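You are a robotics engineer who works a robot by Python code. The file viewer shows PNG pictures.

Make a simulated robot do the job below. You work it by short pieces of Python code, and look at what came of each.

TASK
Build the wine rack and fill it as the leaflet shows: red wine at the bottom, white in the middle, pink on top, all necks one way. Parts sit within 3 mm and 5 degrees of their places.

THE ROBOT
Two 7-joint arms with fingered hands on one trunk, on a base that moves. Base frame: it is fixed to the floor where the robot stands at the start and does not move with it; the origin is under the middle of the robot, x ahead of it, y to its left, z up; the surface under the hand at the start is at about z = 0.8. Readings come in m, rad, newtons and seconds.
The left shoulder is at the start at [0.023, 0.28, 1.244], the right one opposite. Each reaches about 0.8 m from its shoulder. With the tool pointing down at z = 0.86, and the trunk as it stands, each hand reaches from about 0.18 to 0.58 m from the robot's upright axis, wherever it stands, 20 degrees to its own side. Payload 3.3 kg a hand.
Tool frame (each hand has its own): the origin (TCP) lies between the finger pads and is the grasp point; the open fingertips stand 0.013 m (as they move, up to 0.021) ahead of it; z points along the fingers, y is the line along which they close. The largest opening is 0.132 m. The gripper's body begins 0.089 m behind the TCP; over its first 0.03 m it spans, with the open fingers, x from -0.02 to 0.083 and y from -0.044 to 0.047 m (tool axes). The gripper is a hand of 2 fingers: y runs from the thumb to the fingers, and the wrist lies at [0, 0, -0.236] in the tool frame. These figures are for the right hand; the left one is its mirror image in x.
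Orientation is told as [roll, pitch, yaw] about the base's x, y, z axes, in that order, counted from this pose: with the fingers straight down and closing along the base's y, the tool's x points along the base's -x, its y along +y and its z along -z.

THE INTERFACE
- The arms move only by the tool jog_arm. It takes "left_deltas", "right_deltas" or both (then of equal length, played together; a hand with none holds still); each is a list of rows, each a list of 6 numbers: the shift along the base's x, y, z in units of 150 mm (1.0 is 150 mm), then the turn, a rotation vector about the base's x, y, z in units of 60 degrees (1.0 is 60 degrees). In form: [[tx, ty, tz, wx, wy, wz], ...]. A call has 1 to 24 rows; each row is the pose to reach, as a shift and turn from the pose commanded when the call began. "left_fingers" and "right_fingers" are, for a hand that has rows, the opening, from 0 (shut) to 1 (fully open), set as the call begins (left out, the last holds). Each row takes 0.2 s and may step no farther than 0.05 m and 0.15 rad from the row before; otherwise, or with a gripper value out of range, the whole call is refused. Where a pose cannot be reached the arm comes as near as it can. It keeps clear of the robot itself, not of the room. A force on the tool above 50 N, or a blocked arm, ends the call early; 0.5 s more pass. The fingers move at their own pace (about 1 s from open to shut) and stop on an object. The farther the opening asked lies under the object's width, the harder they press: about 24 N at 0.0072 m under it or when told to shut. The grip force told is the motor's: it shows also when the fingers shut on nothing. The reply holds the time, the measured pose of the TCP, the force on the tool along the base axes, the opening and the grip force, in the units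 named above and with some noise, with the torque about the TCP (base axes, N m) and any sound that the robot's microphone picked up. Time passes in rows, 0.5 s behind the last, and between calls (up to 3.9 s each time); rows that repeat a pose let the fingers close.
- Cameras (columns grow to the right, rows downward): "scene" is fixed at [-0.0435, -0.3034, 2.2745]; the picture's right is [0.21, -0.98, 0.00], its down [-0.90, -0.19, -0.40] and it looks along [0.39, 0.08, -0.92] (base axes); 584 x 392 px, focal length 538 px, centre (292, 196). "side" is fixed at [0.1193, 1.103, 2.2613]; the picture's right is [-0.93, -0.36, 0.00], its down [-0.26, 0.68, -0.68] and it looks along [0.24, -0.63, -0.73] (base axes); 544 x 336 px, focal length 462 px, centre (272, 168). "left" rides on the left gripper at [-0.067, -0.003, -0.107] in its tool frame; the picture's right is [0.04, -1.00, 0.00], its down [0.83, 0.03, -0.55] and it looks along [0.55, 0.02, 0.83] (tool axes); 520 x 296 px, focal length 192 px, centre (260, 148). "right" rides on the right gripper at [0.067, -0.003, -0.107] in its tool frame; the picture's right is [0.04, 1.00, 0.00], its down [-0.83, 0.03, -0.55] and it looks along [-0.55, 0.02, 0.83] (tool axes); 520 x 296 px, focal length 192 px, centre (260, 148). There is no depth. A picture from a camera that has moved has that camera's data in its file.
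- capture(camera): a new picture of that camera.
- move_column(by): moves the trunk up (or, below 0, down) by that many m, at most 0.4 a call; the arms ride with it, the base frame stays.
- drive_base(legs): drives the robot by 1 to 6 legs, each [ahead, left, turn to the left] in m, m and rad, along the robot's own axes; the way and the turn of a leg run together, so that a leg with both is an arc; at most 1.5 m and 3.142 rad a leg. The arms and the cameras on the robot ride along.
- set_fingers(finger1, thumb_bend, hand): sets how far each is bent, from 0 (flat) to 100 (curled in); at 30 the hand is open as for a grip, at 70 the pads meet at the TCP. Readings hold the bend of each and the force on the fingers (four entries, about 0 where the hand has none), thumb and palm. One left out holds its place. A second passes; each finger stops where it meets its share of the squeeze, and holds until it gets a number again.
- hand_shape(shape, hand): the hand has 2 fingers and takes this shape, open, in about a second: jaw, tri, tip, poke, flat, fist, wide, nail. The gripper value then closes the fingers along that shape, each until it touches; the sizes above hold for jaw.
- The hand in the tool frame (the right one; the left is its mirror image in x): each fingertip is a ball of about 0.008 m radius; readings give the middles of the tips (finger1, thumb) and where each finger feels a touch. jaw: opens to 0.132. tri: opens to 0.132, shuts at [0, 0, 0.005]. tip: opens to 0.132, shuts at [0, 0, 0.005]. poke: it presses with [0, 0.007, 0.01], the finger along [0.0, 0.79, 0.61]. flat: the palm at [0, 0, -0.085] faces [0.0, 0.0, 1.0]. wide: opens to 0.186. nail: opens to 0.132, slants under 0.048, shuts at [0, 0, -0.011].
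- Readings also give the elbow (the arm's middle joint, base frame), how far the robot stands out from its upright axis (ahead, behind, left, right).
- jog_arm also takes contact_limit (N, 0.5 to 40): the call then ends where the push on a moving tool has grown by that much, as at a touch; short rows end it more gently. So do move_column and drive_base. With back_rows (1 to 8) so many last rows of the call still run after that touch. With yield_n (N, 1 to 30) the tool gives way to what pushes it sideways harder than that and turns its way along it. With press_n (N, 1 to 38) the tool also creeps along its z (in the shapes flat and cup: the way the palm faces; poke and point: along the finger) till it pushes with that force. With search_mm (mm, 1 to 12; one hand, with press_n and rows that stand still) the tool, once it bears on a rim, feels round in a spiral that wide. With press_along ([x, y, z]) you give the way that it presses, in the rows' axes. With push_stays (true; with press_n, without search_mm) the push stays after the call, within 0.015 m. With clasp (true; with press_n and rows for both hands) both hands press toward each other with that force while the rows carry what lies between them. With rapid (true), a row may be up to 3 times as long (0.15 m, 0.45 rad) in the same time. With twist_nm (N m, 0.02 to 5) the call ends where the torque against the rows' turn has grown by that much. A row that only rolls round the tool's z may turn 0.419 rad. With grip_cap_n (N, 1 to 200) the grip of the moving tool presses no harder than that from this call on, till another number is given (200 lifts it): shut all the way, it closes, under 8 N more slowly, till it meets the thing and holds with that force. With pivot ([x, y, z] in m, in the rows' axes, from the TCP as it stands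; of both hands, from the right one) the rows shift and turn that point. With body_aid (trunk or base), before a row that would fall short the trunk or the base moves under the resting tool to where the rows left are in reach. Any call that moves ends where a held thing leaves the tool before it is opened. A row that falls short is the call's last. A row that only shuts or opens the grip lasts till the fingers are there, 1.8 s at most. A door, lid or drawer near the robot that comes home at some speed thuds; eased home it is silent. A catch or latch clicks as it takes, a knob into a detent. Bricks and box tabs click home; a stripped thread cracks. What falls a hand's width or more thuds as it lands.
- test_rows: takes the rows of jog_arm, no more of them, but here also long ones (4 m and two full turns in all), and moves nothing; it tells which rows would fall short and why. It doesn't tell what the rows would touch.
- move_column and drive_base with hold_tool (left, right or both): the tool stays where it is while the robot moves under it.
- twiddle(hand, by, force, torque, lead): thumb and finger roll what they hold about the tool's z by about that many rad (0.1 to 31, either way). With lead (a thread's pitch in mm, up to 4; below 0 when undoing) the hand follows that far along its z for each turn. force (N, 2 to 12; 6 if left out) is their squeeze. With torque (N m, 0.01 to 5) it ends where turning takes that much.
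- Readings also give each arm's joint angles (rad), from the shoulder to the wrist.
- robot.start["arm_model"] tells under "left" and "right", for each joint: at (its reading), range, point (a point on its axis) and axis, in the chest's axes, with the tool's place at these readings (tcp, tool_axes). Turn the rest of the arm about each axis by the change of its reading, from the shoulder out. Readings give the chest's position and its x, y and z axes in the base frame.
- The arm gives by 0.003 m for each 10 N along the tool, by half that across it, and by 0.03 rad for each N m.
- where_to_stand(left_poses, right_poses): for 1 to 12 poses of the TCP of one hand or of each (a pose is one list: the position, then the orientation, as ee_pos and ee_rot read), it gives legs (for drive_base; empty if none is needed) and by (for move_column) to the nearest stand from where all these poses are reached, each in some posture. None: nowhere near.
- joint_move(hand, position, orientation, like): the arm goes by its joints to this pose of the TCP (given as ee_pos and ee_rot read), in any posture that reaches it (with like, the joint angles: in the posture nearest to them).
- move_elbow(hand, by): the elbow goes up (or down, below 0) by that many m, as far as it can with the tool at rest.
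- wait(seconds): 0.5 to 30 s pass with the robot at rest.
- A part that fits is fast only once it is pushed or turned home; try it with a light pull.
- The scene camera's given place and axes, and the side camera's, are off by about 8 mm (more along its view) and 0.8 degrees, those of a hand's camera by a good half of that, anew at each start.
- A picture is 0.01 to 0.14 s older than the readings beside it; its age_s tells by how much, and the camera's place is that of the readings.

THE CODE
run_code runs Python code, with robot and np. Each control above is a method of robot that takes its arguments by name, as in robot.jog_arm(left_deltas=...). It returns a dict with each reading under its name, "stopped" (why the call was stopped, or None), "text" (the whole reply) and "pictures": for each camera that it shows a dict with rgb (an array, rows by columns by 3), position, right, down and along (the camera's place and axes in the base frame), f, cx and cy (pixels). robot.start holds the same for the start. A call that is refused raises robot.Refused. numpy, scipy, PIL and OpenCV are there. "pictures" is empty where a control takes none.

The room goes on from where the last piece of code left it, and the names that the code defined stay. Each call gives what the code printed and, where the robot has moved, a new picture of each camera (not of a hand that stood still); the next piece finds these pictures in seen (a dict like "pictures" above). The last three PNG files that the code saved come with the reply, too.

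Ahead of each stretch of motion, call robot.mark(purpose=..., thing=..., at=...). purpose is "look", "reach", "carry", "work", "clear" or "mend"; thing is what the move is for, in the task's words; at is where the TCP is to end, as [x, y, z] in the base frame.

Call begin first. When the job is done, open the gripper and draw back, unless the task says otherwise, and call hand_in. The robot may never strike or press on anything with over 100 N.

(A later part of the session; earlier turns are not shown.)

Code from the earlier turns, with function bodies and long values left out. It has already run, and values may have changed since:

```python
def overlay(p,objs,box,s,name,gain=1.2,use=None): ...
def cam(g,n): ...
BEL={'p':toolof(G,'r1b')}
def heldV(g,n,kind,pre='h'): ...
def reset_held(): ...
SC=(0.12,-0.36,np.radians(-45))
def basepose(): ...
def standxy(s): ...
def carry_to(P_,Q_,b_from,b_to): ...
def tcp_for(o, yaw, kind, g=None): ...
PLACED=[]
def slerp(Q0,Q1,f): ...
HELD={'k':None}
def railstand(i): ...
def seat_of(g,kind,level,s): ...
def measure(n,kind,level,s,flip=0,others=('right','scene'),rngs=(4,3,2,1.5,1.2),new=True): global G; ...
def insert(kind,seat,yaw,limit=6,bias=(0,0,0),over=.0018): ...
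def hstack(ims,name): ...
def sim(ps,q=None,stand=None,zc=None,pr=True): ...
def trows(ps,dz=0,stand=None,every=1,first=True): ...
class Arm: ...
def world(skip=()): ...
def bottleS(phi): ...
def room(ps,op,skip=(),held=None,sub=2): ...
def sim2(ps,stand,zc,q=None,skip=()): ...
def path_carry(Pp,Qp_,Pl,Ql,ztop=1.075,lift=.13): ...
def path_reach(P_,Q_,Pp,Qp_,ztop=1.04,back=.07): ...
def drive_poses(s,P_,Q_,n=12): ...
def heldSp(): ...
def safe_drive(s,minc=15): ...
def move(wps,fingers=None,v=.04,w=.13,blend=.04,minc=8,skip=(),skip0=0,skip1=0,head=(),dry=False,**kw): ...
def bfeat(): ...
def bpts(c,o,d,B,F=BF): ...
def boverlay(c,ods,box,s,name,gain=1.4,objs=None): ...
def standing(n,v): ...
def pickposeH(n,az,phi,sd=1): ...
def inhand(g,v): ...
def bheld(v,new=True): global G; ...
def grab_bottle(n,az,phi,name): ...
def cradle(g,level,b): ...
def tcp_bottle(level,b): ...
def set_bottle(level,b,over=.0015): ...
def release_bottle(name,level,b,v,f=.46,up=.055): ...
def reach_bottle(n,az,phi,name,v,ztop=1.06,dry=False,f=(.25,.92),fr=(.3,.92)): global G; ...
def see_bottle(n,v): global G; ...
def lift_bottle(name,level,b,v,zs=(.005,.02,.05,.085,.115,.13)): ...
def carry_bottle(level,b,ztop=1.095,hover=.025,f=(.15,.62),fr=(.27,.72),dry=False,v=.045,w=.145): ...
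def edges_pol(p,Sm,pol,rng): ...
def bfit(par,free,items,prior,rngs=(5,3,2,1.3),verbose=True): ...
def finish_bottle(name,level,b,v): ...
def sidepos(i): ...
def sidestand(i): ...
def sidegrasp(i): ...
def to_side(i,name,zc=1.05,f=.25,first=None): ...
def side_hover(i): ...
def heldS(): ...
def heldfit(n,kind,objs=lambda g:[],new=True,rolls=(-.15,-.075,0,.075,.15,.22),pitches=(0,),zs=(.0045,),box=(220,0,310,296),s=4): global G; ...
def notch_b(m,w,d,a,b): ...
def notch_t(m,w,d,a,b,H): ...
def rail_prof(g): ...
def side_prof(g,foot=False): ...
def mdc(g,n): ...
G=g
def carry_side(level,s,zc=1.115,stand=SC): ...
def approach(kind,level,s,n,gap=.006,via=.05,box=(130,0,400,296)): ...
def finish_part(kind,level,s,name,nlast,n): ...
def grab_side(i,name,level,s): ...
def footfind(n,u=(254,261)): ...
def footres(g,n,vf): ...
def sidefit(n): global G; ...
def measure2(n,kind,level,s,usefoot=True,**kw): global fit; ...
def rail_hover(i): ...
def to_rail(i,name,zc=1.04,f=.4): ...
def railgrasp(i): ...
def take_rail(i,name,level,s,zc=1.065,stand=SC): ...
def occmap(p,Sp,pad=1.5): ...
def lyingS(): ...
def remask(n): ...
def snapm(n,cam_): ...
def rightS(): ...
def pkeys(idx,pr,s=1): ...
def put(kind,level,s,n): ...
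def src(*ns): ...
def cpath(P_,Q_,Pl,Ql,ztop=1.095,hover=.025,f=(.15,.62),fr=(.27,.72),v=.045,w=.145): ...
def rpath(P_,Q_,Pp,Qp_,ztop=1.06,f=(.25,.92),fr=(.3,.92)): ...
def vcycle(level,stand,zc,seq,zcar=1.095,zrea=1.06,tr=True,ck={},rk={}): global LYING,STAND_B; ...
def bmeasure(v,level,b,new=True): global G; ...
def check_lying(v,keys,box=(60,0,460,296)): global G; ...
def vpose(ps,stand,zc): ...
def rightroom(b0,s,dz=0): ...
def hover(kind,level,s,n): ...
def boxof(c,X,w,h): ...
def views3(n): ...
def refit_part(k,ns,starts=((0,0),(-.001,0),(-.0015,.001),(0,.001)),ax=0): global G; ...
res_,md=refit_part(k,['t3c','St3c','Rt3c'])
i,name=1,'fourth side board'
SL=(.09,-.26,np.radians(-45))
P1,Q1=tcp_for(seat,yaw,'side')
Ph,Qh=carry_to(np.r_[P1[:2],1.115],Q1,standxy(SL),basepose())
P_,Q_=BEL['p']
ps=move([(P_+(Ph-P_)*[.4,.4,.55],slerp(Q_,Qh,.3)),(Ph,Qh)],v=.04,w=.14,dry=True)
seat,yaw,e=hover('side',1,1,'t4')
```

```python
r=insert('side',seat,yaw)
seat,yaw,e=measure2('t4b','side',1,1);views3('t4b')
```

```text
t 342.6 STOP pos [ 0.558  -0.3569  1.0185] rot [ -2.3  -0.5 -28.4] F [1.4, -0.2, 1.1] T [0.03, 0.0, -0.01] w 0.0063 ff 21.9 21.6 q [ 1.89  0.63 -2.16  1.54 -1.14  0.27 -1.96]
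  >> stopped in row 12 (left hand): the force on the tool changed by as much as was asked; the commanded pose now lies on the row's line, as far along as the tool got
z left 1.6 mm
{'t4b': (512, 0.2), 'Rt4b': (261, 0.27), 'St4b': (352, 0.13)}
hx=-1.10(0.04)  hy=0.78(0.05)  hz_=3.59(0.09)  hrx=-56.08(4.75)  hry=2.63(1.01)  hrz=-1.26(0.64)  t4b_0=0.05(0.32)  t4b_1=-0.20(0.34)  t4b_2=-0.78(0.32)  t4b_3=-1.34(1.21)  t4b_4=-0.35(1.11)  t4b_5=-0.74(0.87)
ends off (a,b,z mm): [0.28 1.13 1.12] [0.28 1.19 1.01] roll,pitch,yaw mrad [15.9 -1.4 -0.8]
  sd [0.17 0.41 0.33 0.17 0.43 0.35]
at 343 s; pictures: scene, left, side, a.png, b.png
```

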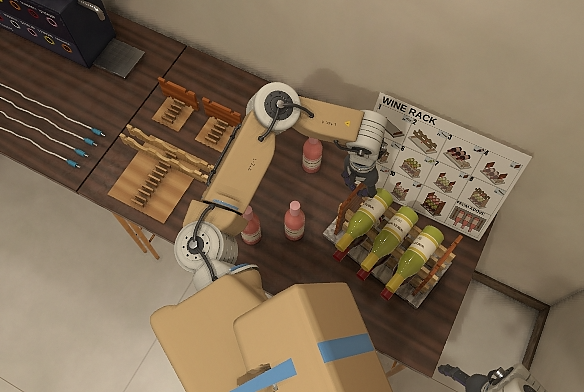

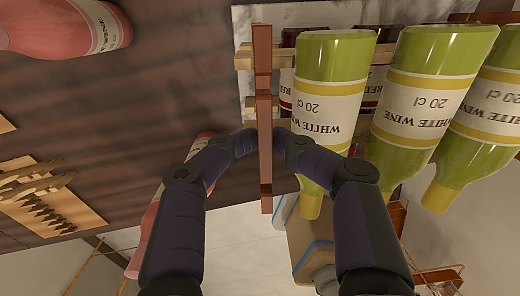

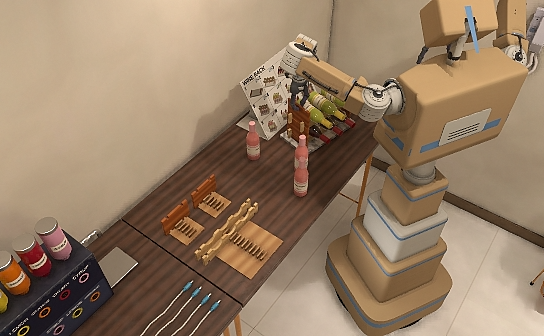

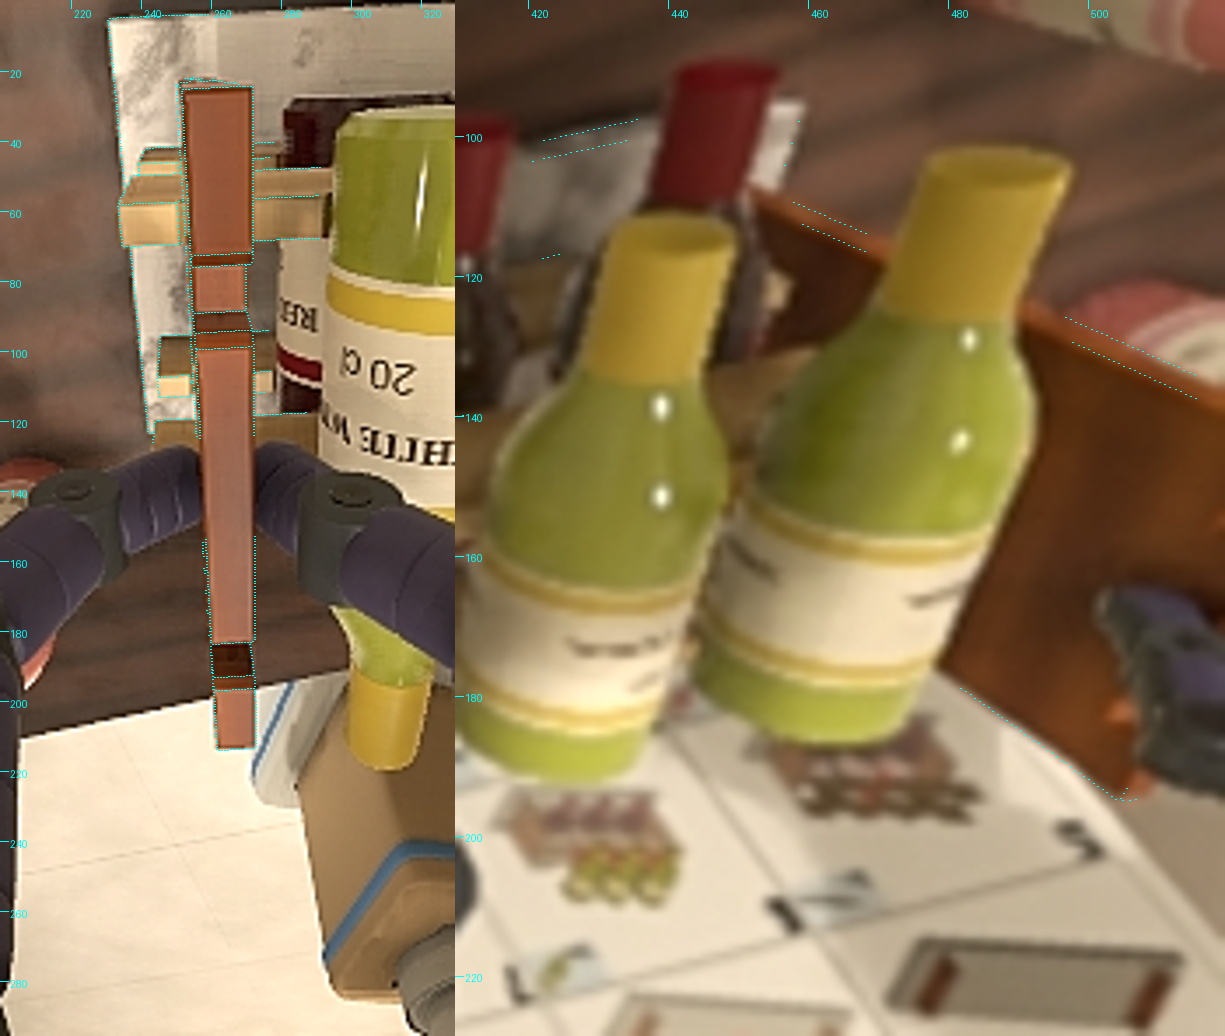

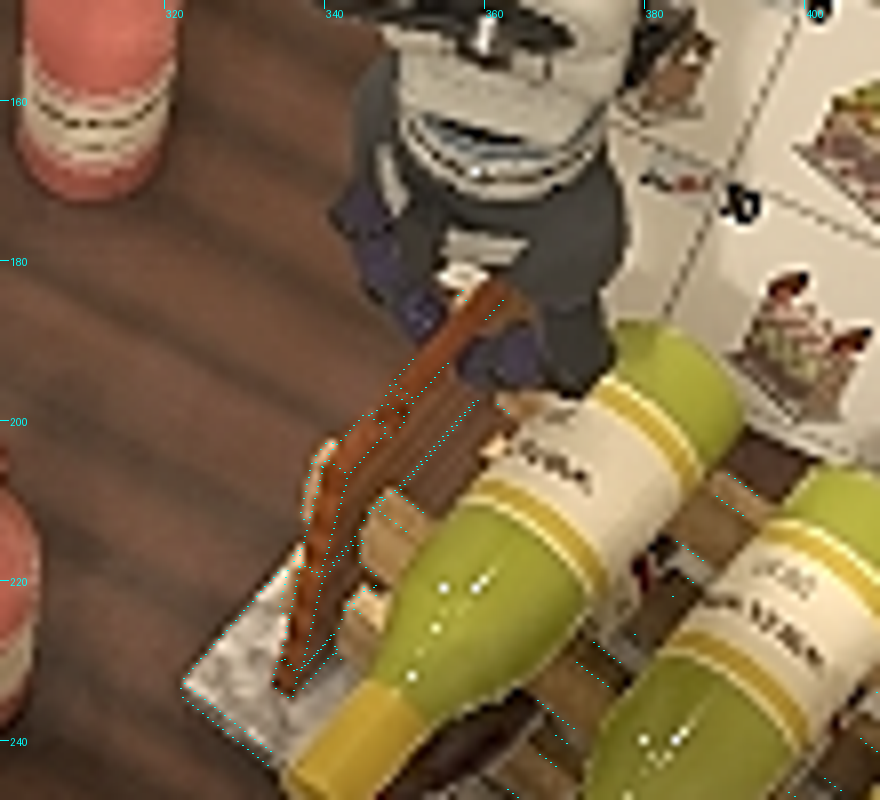

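```python
finish_part('side',1,1,name,'t4b','t4c')
k=len(PLACED)-1
res_,md=refit_part(k,['t4c','St4c','Rt4c'],starts=((0,0),(-.001,0),(.001,0)))
ims=[overlay(*md(g,'t4c')[:2],(240,15,285,185),6,'a.png',1.6).copy() for g in [G]+res_];hstack(ims,'a.png');None
```

```text
t 345.5  pos [ 0.5574 -0.3559  1.0616] rot [ -2.3  -0.5 -28.4] F [-0.1, 0.3, -0.2] T [-0.01, -0.01, -0.02] w 0.0205 ff 0.0 0.0 q [ 1.99  0.64 -2.13  1.56 -1.23  0.34 -1.97]
{'t4c': (548, 0.21), 'St4c': (367, 0.13), 'Rt4c': (254, 0.22)}
('rail', 1, -1) off mm [-0.25 -0.86  0.13] turn mrad [-5.2 -0.7  0.2]
('side', 1, -1) off mm [ 0.08 -0.72  0.3 ] turn mrad [1.9 0.5 4.2]
('side', 1, 1) off mm [ 0.13 -0.82  0.97] turn mrad [-0.9 -1.3 -0.1]
{'t4c': (583, 0.2), 'St4c': (369, 0.12), 'Rt4c': (267, 0.18)}
p7_0=0.04(0.24)  p7_1=-0.87(0.39)  p7_2=0.58(0.24)  p7_3=0.15(4.64)  p7_4=1.08(2.56)  p7_5=1.96(0.93)
{'t4c': (584, 0.19), 'St4c': (367, 0.12), 'Rt4c': (247, 0.18)}
p7_0=0.07(0.24)  p7_1=-0.79(0.38)  p7_2=0.62(0.24)  p7_3=1.06(4.53)  p7_4=1.04(2.56)  p7_5=1.80(0.93)
{'t4c': (582, 0.19), 'St4c': (366, 0.12), 'Rt4c': (267, 0.18)}
p7_0=0.06(0.24)  p7_1=-0.90(0.39)  p7_2=0.61(0.25)  p7_3=-0.14(4.65)  p7_4=0.97(2.58)  p7_5=1.98(0.94)
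at 346 s; pictures: scene, left, side, b.png, a.png
```

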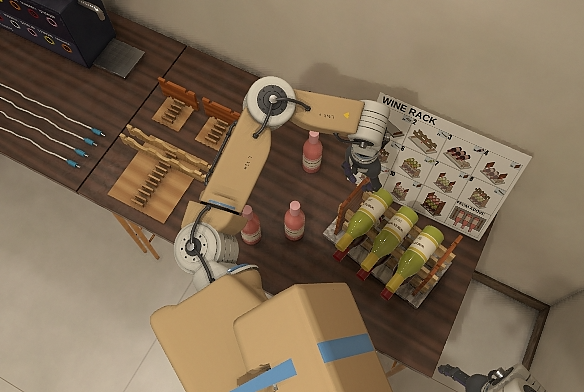

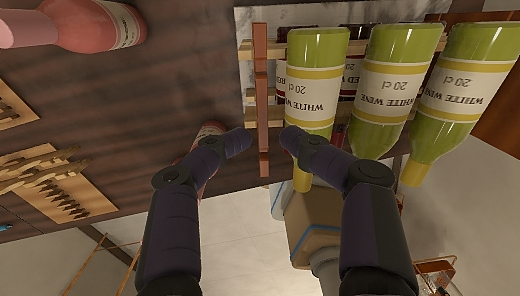

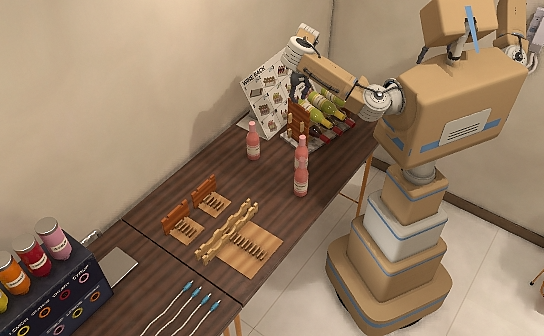

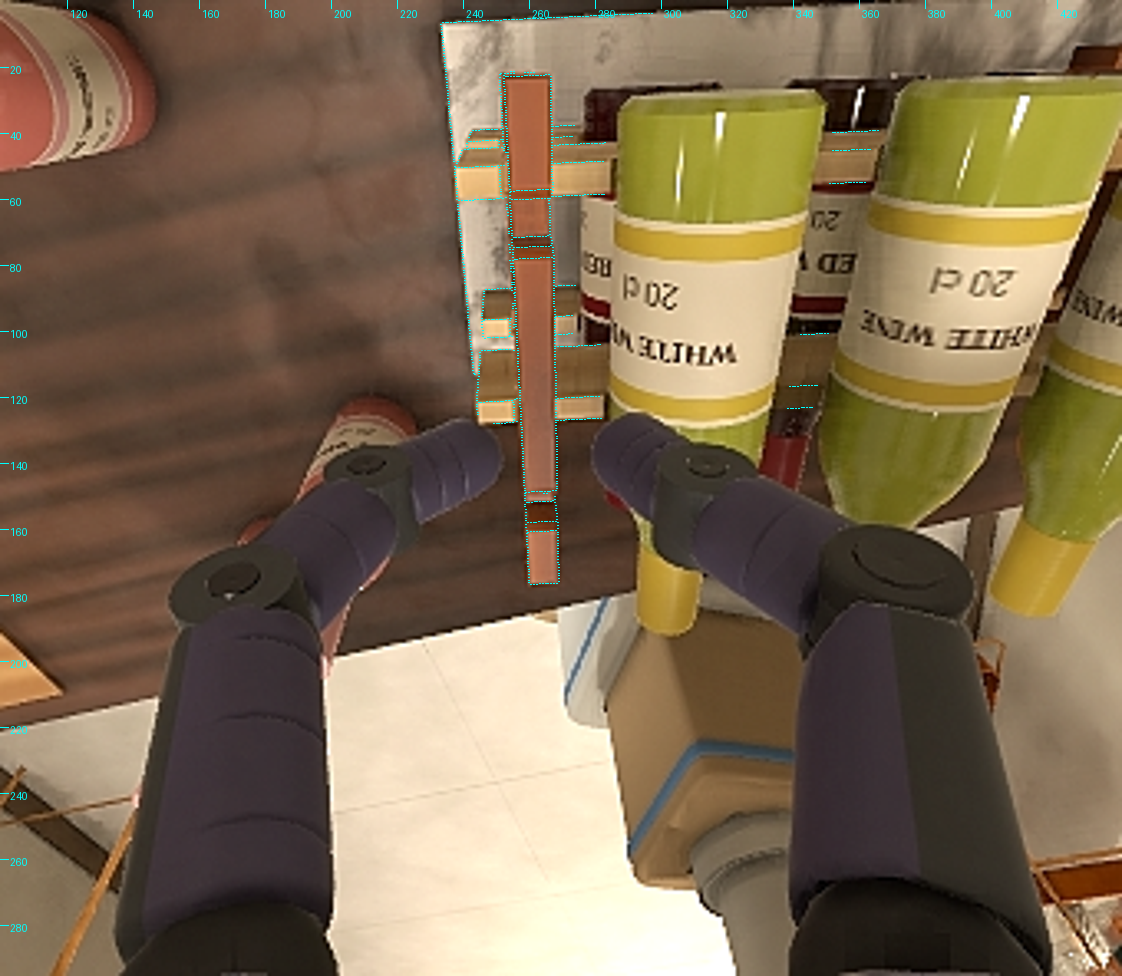

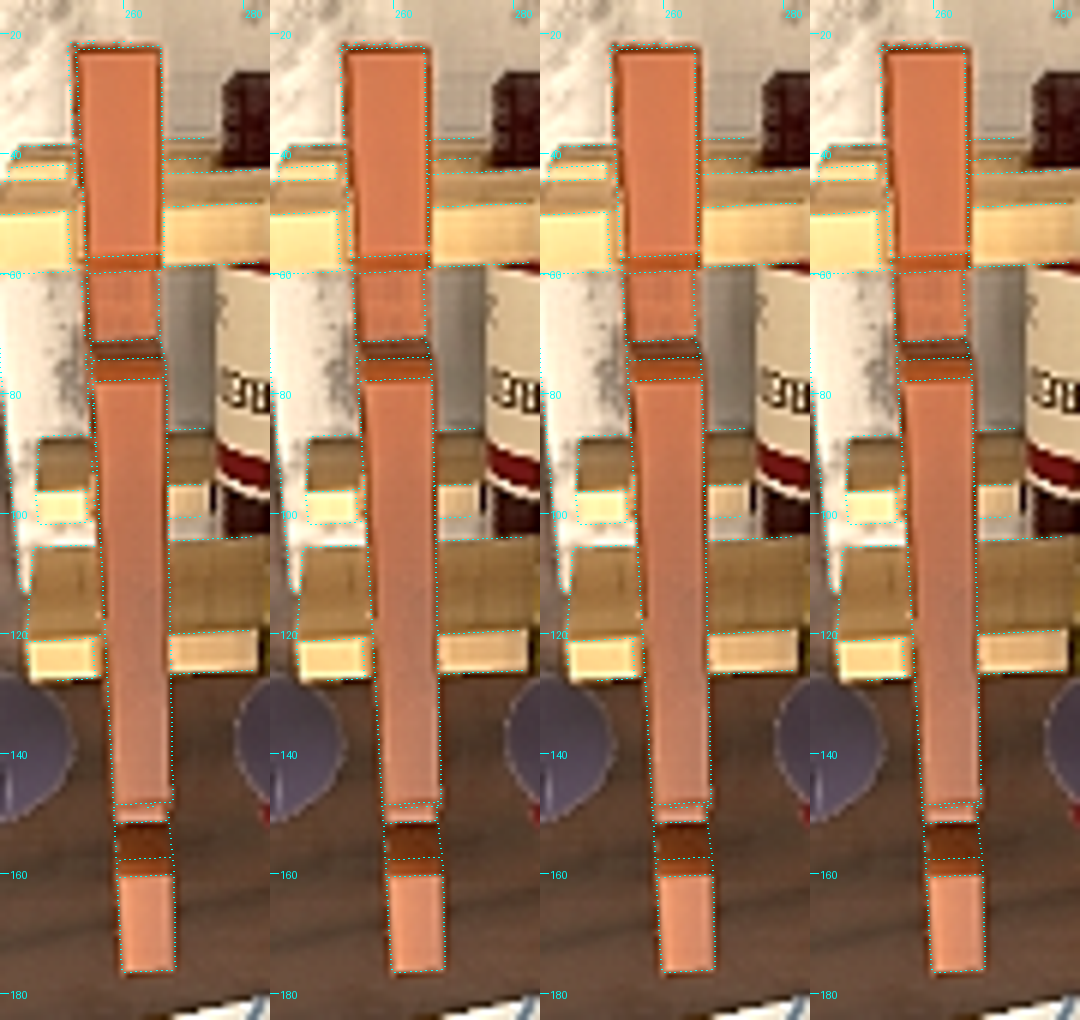

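```python
G.update(res_[1])
i,name=4,'fifth rail'
Pg,Qg=railgrasp(i);Ph,Qh=carry_to(np.r_[Pg[:2],1.07],Qg,standxy(railstand(i)),basepose());P_,Q_=BEL['p'];print(P_,Ph)
c1=room(drive_poses(railstand(i),Ph,Qh),.02,sub=1);print(c1)
if c1.min()>25: to_rail(i,name,zc=1.07,f=.3)
```

```text
[ 0.558  -0.3562  1.0617] [ 0.5362 -0.3272  1.07  ]
[ 57  81  90 113 132 146 167 194 202 203 202 204]
rows 11 room [26 28 31 32 32 32 32 32 32 32 32]
t 348.2  pos [ 0.536  -0.3285  1.0695] rot [ 0.  -0.3 45.4] F [-0.1, -0.2, 0.2] T [0.0, -0.01, 0.0] w 0.0158 ff 0.0 0.0 q [ 2.02  0.7  -2.08  1.74 -1.31  0.29 -0.59]
drive room 56 223
t 350.8  pos [0.6291 0.214  1.0712] rot [ 0.  -0.2 73.9] F [-0.4, 0.7, 0.1] T [-0.01, 0.0, -0.02] w 0.0158 ff 0.1 0.0 q [ 2.02  0.71 -2.08  1.74 -1.31  0.29 -0.59]
base off [ 0.0024  0.0049 -0.0105]
rows 8 room [190 160 129 100  71  44  28  22]
t 352.9  pos [0.6218 0.2151 0.8657] rot [ 0.1 -0.1 74.5] F [-0.2, -0.6, 0.0] T [0.01, -0.01, -0.03] w 0.0158 ff 0.0 0.1 q [ 1.51  0.62 -2.19  1.48 -0.91  0.   -0.69]
{'g4a': (993, 0.19)}
g4a_0=0.91(0.05)  g4a_1=0.58(0.10)  g4a_2=0.28(0.08)  g4a_3=-0.08(0.49)  g4a_4=0.67(0.32)  g4a_5=1.47(0.22)
off [-0.0022 -0.0019  0.0317] [-0.0244 -0.0449 74.5799]
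at 353 s; pictures: scene, right, left, side, a.png
```

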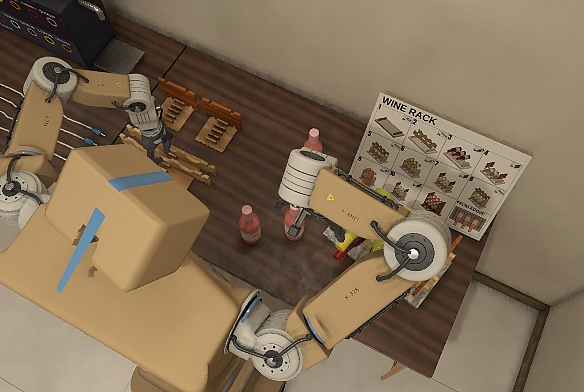

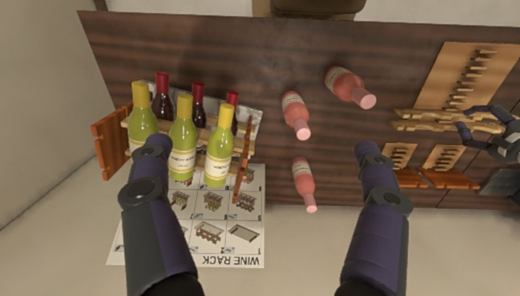

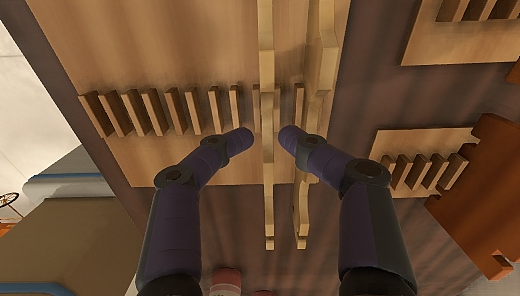

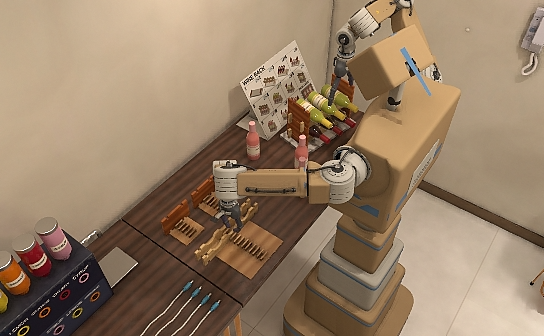

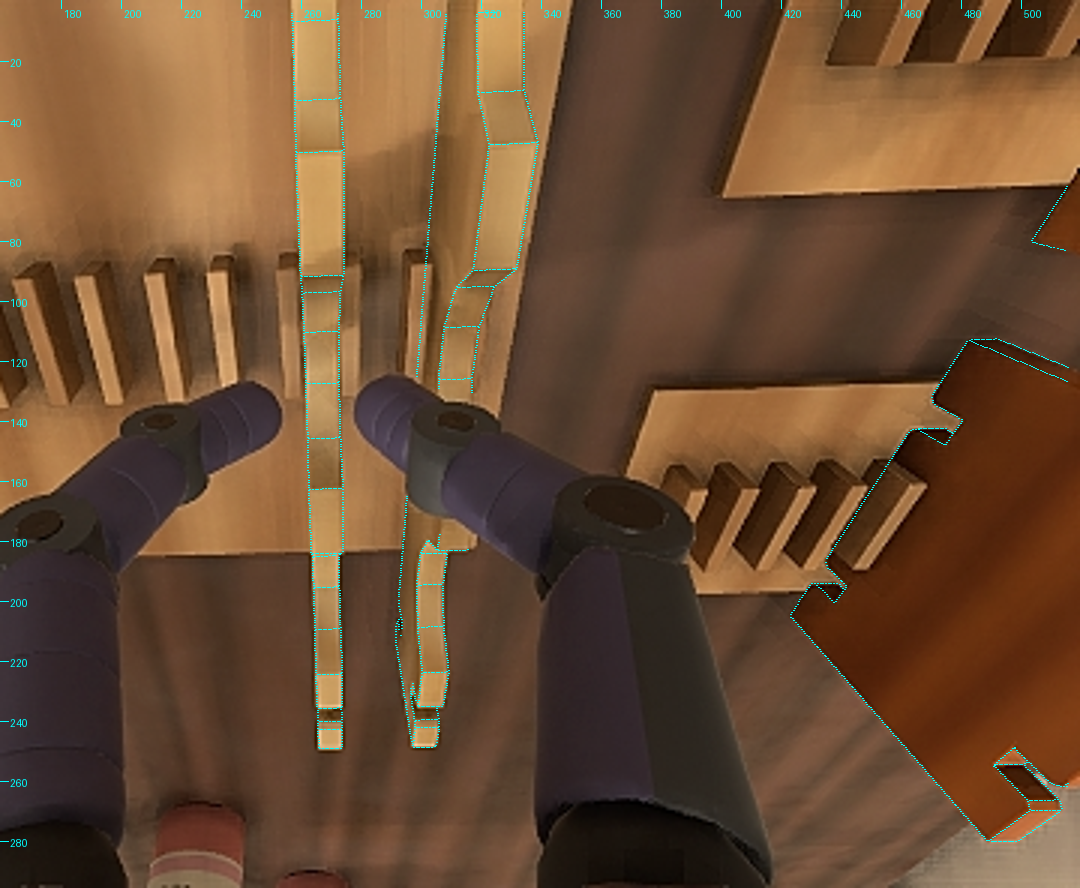

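```python
def pre_rail(level,s,zc,stand=SC):
    g0=dict(G);HELD['k']='rail';reset_held();G.update(hz_=.004,hy=.001,hrx=.05)
    try:
        seat,yaw=seat_of(G,'rail',level,s);P1,Q1=tcp_for(seat,yaw,'rail');Ph,Qh=carry_to(np.r_[P1[:2],zc],Q1,standxy(stand),basepose())
        c=room(drive_poses(stand,Ph,Qh),.009,held=heldSp(),sub=1);print(c,Ph);print(trows([(Ph,Qh)],first=False));return c.min()
    finally: G.update(g0);HELD['k']=None
if pre_rail(2,1,1.10)>30:
    take_rail(i,name,2,1,zc=1.10)
```

```text
[177 137 110 106 105  61  46  46  46  46  46  46] [0.6553 0.1555 1.1   ]
every row is in reach
t 354.6  pos [0.6249 0.2165 0.8351] rot [ 0.1 -0.1 74.5] F [0.3, 0.2, 0.1] T [0.02, -0.03, 0.02] w 0.0158 ff 0.1 0.0 q [ 1.43  0.58 -2.2   1.36 -0.85  0.01 -0.73]
t 355.8  pos [0.6238 0.2163 0.8354] rot [ 0.1 -0.1 74.5] F [-1.9, 1.2, -0.2] T [0.02, 0.13, -0.05] w 0.0063 ff 21.5 19.4 q [ 1.43  0.57 -2.2   1.36 -0.85  0.01 -0.73]
[[-0.0002, 0.0113, 0.014], [-0.0004, -0.0111, 0.0121]]
rows 12 room [  5  10  16  26  27  46  73 104 135 166 194 211]
t 359.2  pos [0.6565 0.1565 1.0997] rot [ 2.9  0.2 90.4] F [0.2, 0.6, -0.6] T [0.02, 0.03, -0.01] w 0.0057 ff 20.9 21.0 q [ 2.06  0.44 -2.17  1.41 -1.29  0.54 -0.38]
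78.0 [  0.2   1.9   5.6 126.1   1.   -1.1]
78.0 [  0.2   1.9   5.6 126.1   1.   -1.1]
77.9 [  0.2   1.9   5.6 126.1   1.   -1.1]
at 359 s; pictures: scene, left, side, a.png
```

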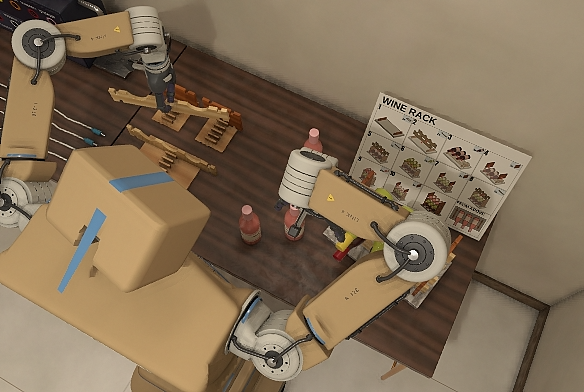

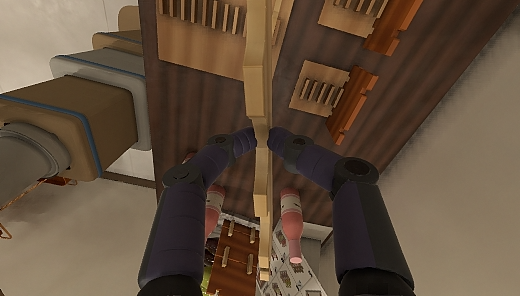

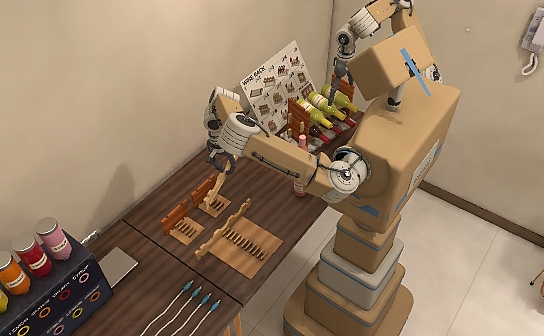

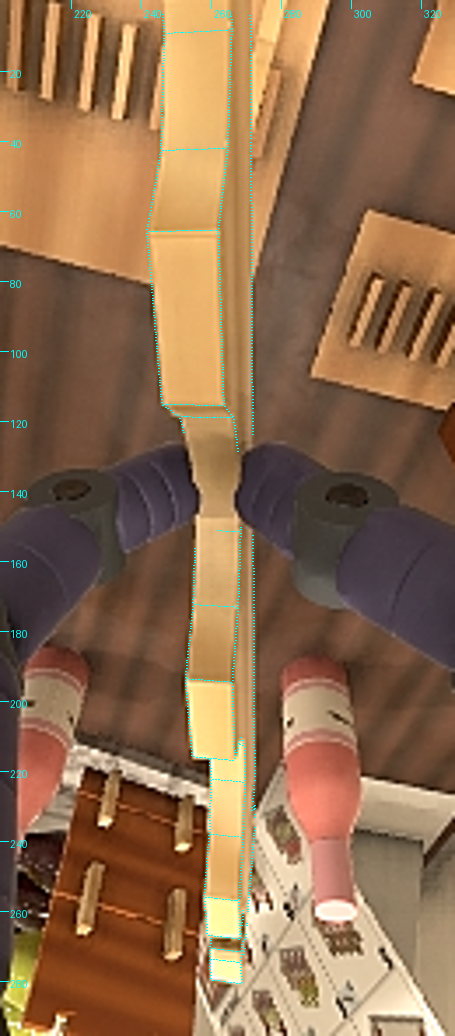

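```python
r=safe_drive(SC)
seat,yaw,e=hover('rail',2,1,'c5')
```

```text
drive room 43 212
t 361.9  pos [ 0.5366 -0.4946  1.101 ] rot [ 3.   0.1 61.2] F [0.0, -0.5, -0.4] T [0.0, 0.01, -0.03] w 0.0057 ff 20.8 20.8 q [ 2.06  0.44 -2.17  1.41 -1.29  0.54 -0.38]
base off [-0.0046 -0.0073 -0.0046]
rows 3 room [32 19  6]
t 363.4  pos [ 0.5291 -0.4969  1.0603] rot [ 7.3 -0.1 61.7] F [0.0, 0.2, -1.1] T [0.01, -0.03, -0.03] w 0.0057 ff 20.9 21.0 q [ 1.96  0.39 -2.2   1.31 -1.26  0.57 -0.42]
{'c5a': (749, 0.21), 'Rc5a': (549, 0.25), 'Sc5a': (457, 0.15)}
hx=0.31(0.10)  hy=1.82(0.03)  hz_=5.66(0.16)  hrx=126.39(1.62)  hry=2.11(1.15)  hrz=-0.62(0.33)  c5a_0=0.85(0.28)  c5a_1=0.09(0.31)  c5a_2=0.32(0.23)  c5a_3=1.31(1.37)  c5a_4=-0.29(1.04)  c5a_5=-1.02(0.82)
ends off (a,b,z mm): [-1.2  -2.74 30.85] [-0.65 -2.74 31.09] roll,pitch,yaw mrad [1.6 0.9 2.1]
  sd [0.48 0.33 0.41 0.14 0.33 0.21]
at 363 s; pictures: scene, right, left, side, a.png, b.png
```

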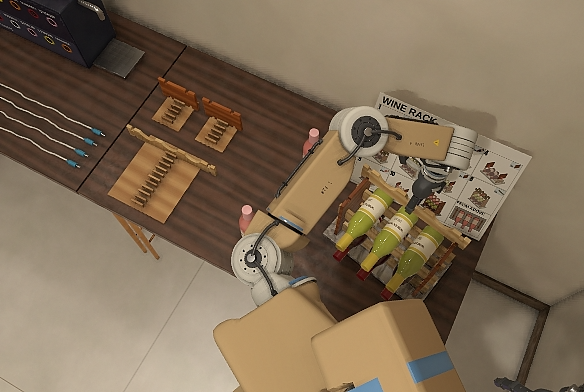

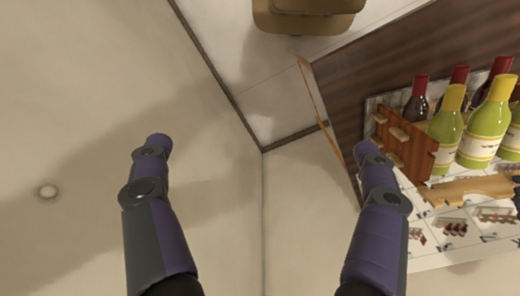

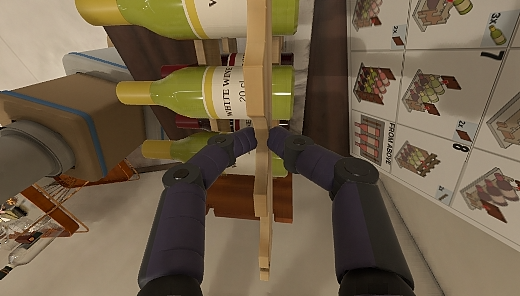

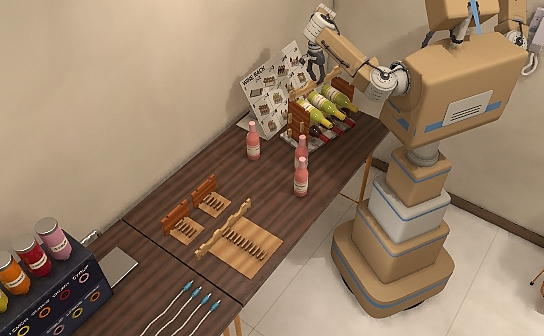

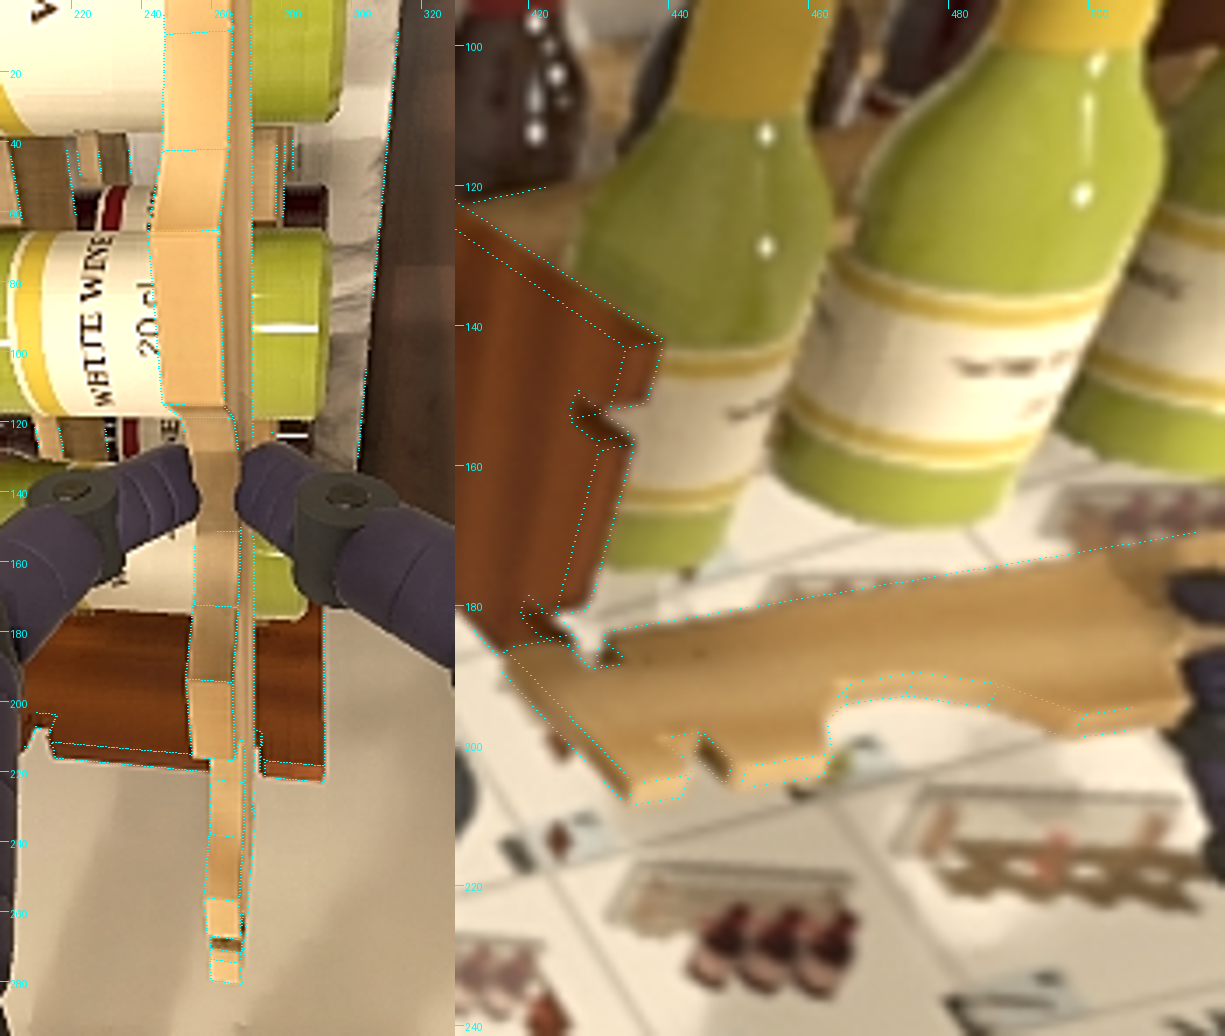

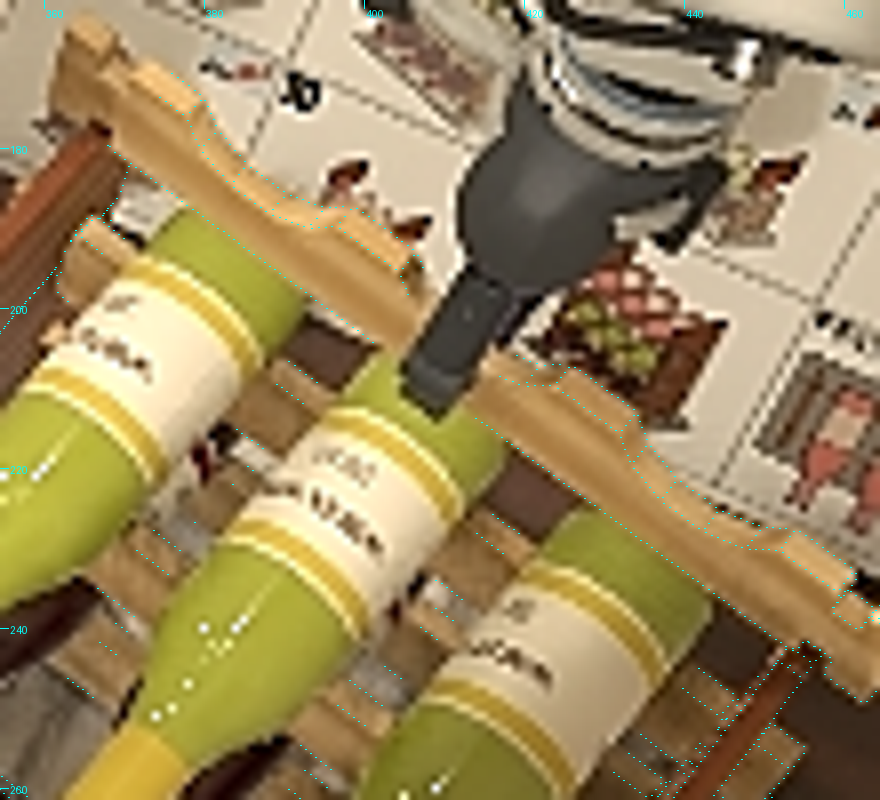

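```python
r=insert('rail',seat,yaw)
seat,yaw,e=measure('c5b','rail',2,1);views3('c5b')
```

```text
t 366.0  pos [ 0.5297 -0.4959  1.03  ] rot [ 7.3 -0.1 61.7] F [0.0, 0.1, 3.6] T [0.0, -0.01, -0.01] w 0.0057 ff 21.7 21.6 q [ 1.88  0.4  -2.2   1.3  -1.21  0.52 -0.42]
z left -1.0 mm
{'c5b': (795, 0.23), 'Rc5b': (481, 0.25), 'Sc5b': (446, 0.14)}
hx=0.51(0.10)  hy=1.95(0.03)  hz_=5.87(0.17)  hrx=128.71(1.68)  hry=5.03(1.22)  hrz=-0.12(0.32)  c5b_0=-0.01(0.28)  c5b_1=-1.01(0.30)  c5b_2=-1.04(0.22)  c5b_3=1.30(1.39)  c5b_4=-2.31(1.11)  c5b_5=1.25(0.82)
ends off (a,b,z mm): [ 0.07 -0.4  -1.2 ] [-0.02 -0.4  -0.13] roll,pitch,yaw mrad [ 1.3  4.  -0.3]
  sd [0.49 0.35 0.41 0.12 0.35 0.21]
at 366 s; pictures: scene, left, side, a.png, b.png
```

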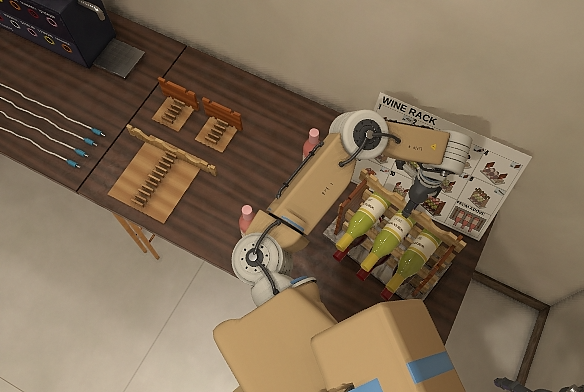

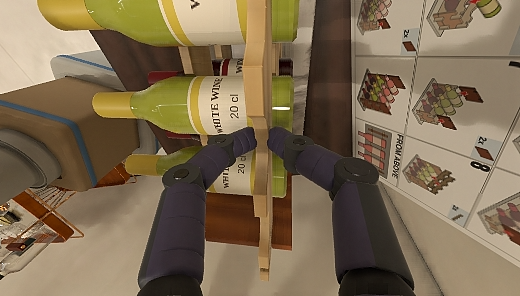

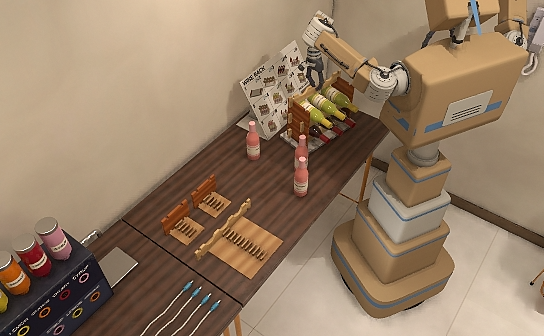

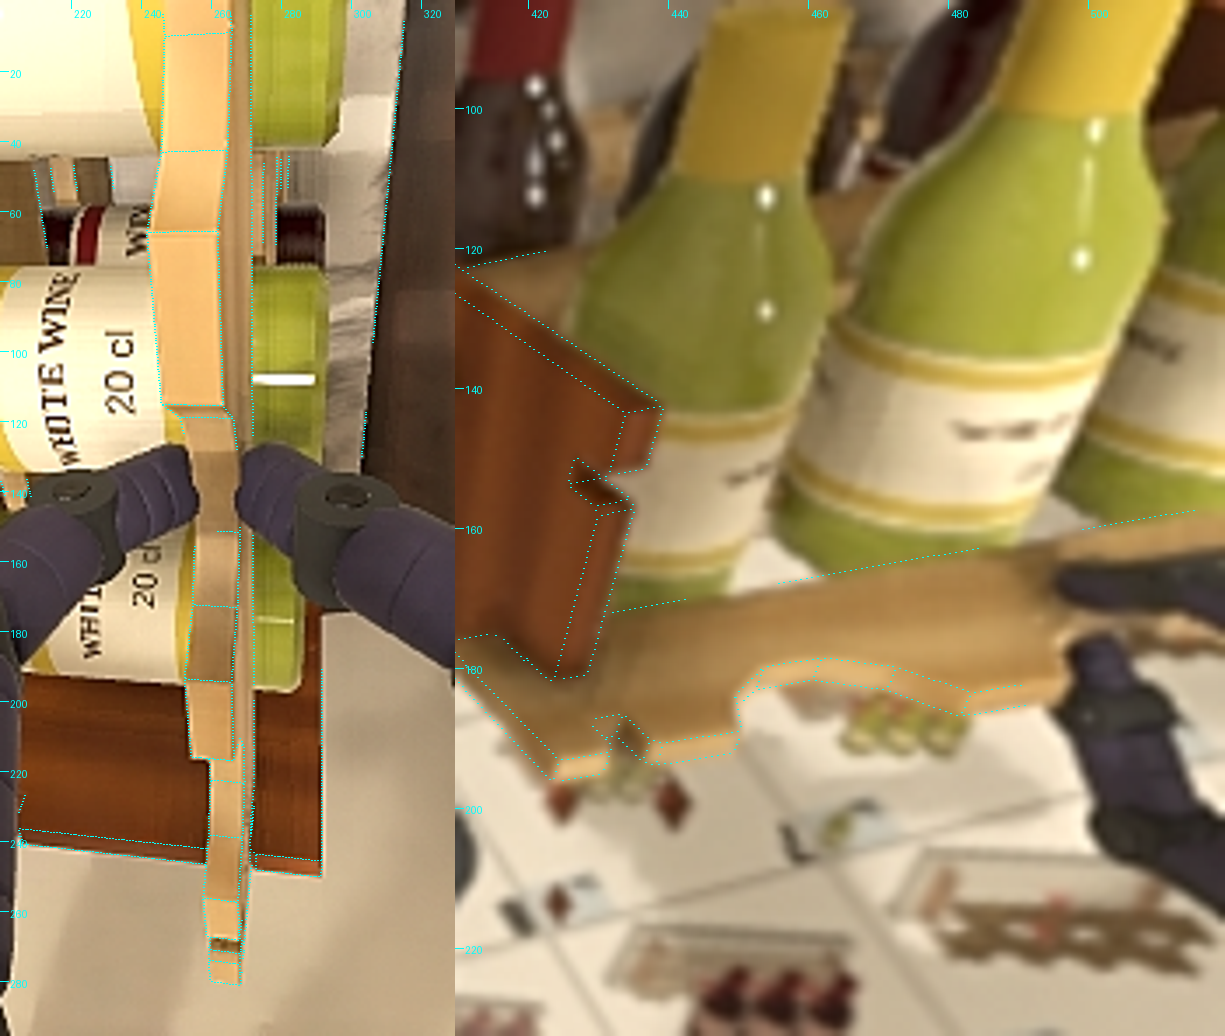

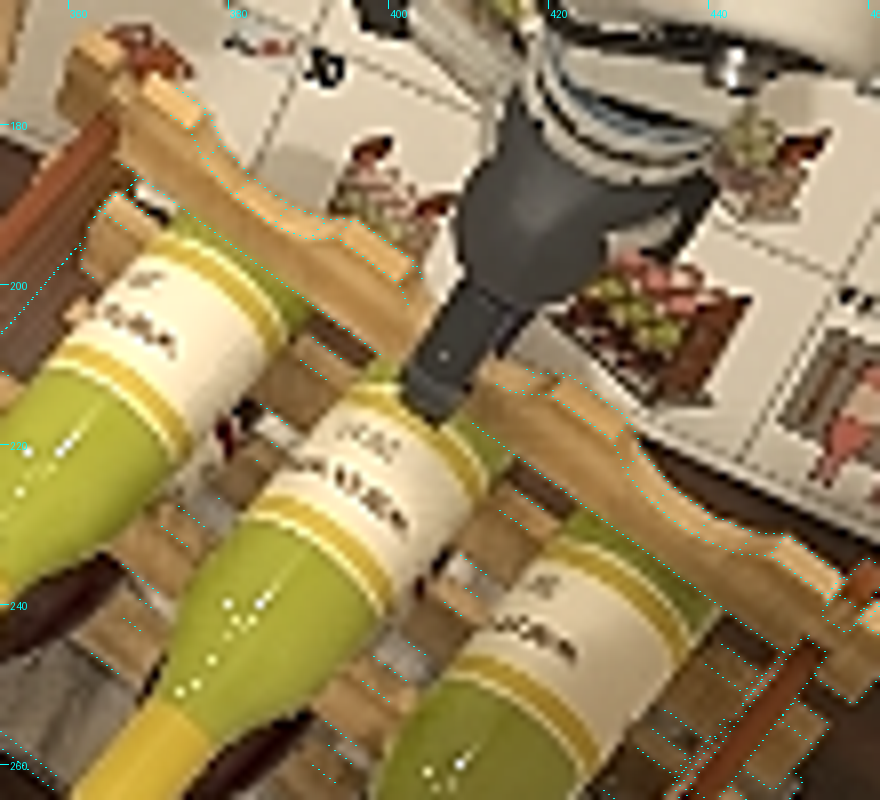

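```python
finish_part('rail',2,1,name,'c5b','c5c')
i,name=5,'sixth rail'
Pg,Qg=railgrasp(i);Ph,Qh=carry_to(np.r_[Pg[:2],1.10],Qg,standxy(railstand(i)),basepose());P_,Q_=BEL['p'];print(P_,Ph)
print(room(drive_poses(railstand(i),Ph,Qh),.02,sub=1));f=.3
ps=move([(P_+(Ph-P_)*[f,f,1],slerp(Q_,Qh,f)),(Ph,Qh)],fingers=.125,v=.044,w=.145,dry=True)
```

```text
t 368.3  pos [ 0.5308 -0.495   1.0735] rot [ 7.3 -0.1 61.7] F [0.0, 0.0, 0.6] T [0.0, -0.01, -0.01] w 0.0207 ff 0.1 0.0 q [ 1.98  0.4  -2.19  1.3  -1.29  0.59 -0.44]
{'c5c': (674, 0.21), 'Sc5c': (439, 0.13), 'Rc5c': (509, 0.29)}
('side', 1, -1) off mm [ 0.34 -0.6   0.08] turn mrad [4.1 0.  3.8]
('side', 1, 1) off mm [-0.08 -0.    0.45] turn mrad [0.4 0.4 2.9]
('rail', 2, 1) off mm [ 0.13 -0.66 -0.37] turn mrad [-4.7  2.8  1.5]
[ 0.5311 -0.4951  1.0738] [ 0.5522 -0.4572  1.1   ]
[ 39  37  62 111 104 118 151 196 218 224 232 234]
rows 4 room [29 34 38 38]
every row is in reach
left fingertips at the last pose, as now bent (base frame): [[0.539, -0.445, 1.095], [0.564, -0.47, 1.096]]
at 368 s; pictures: scene, left, side, b.png
```

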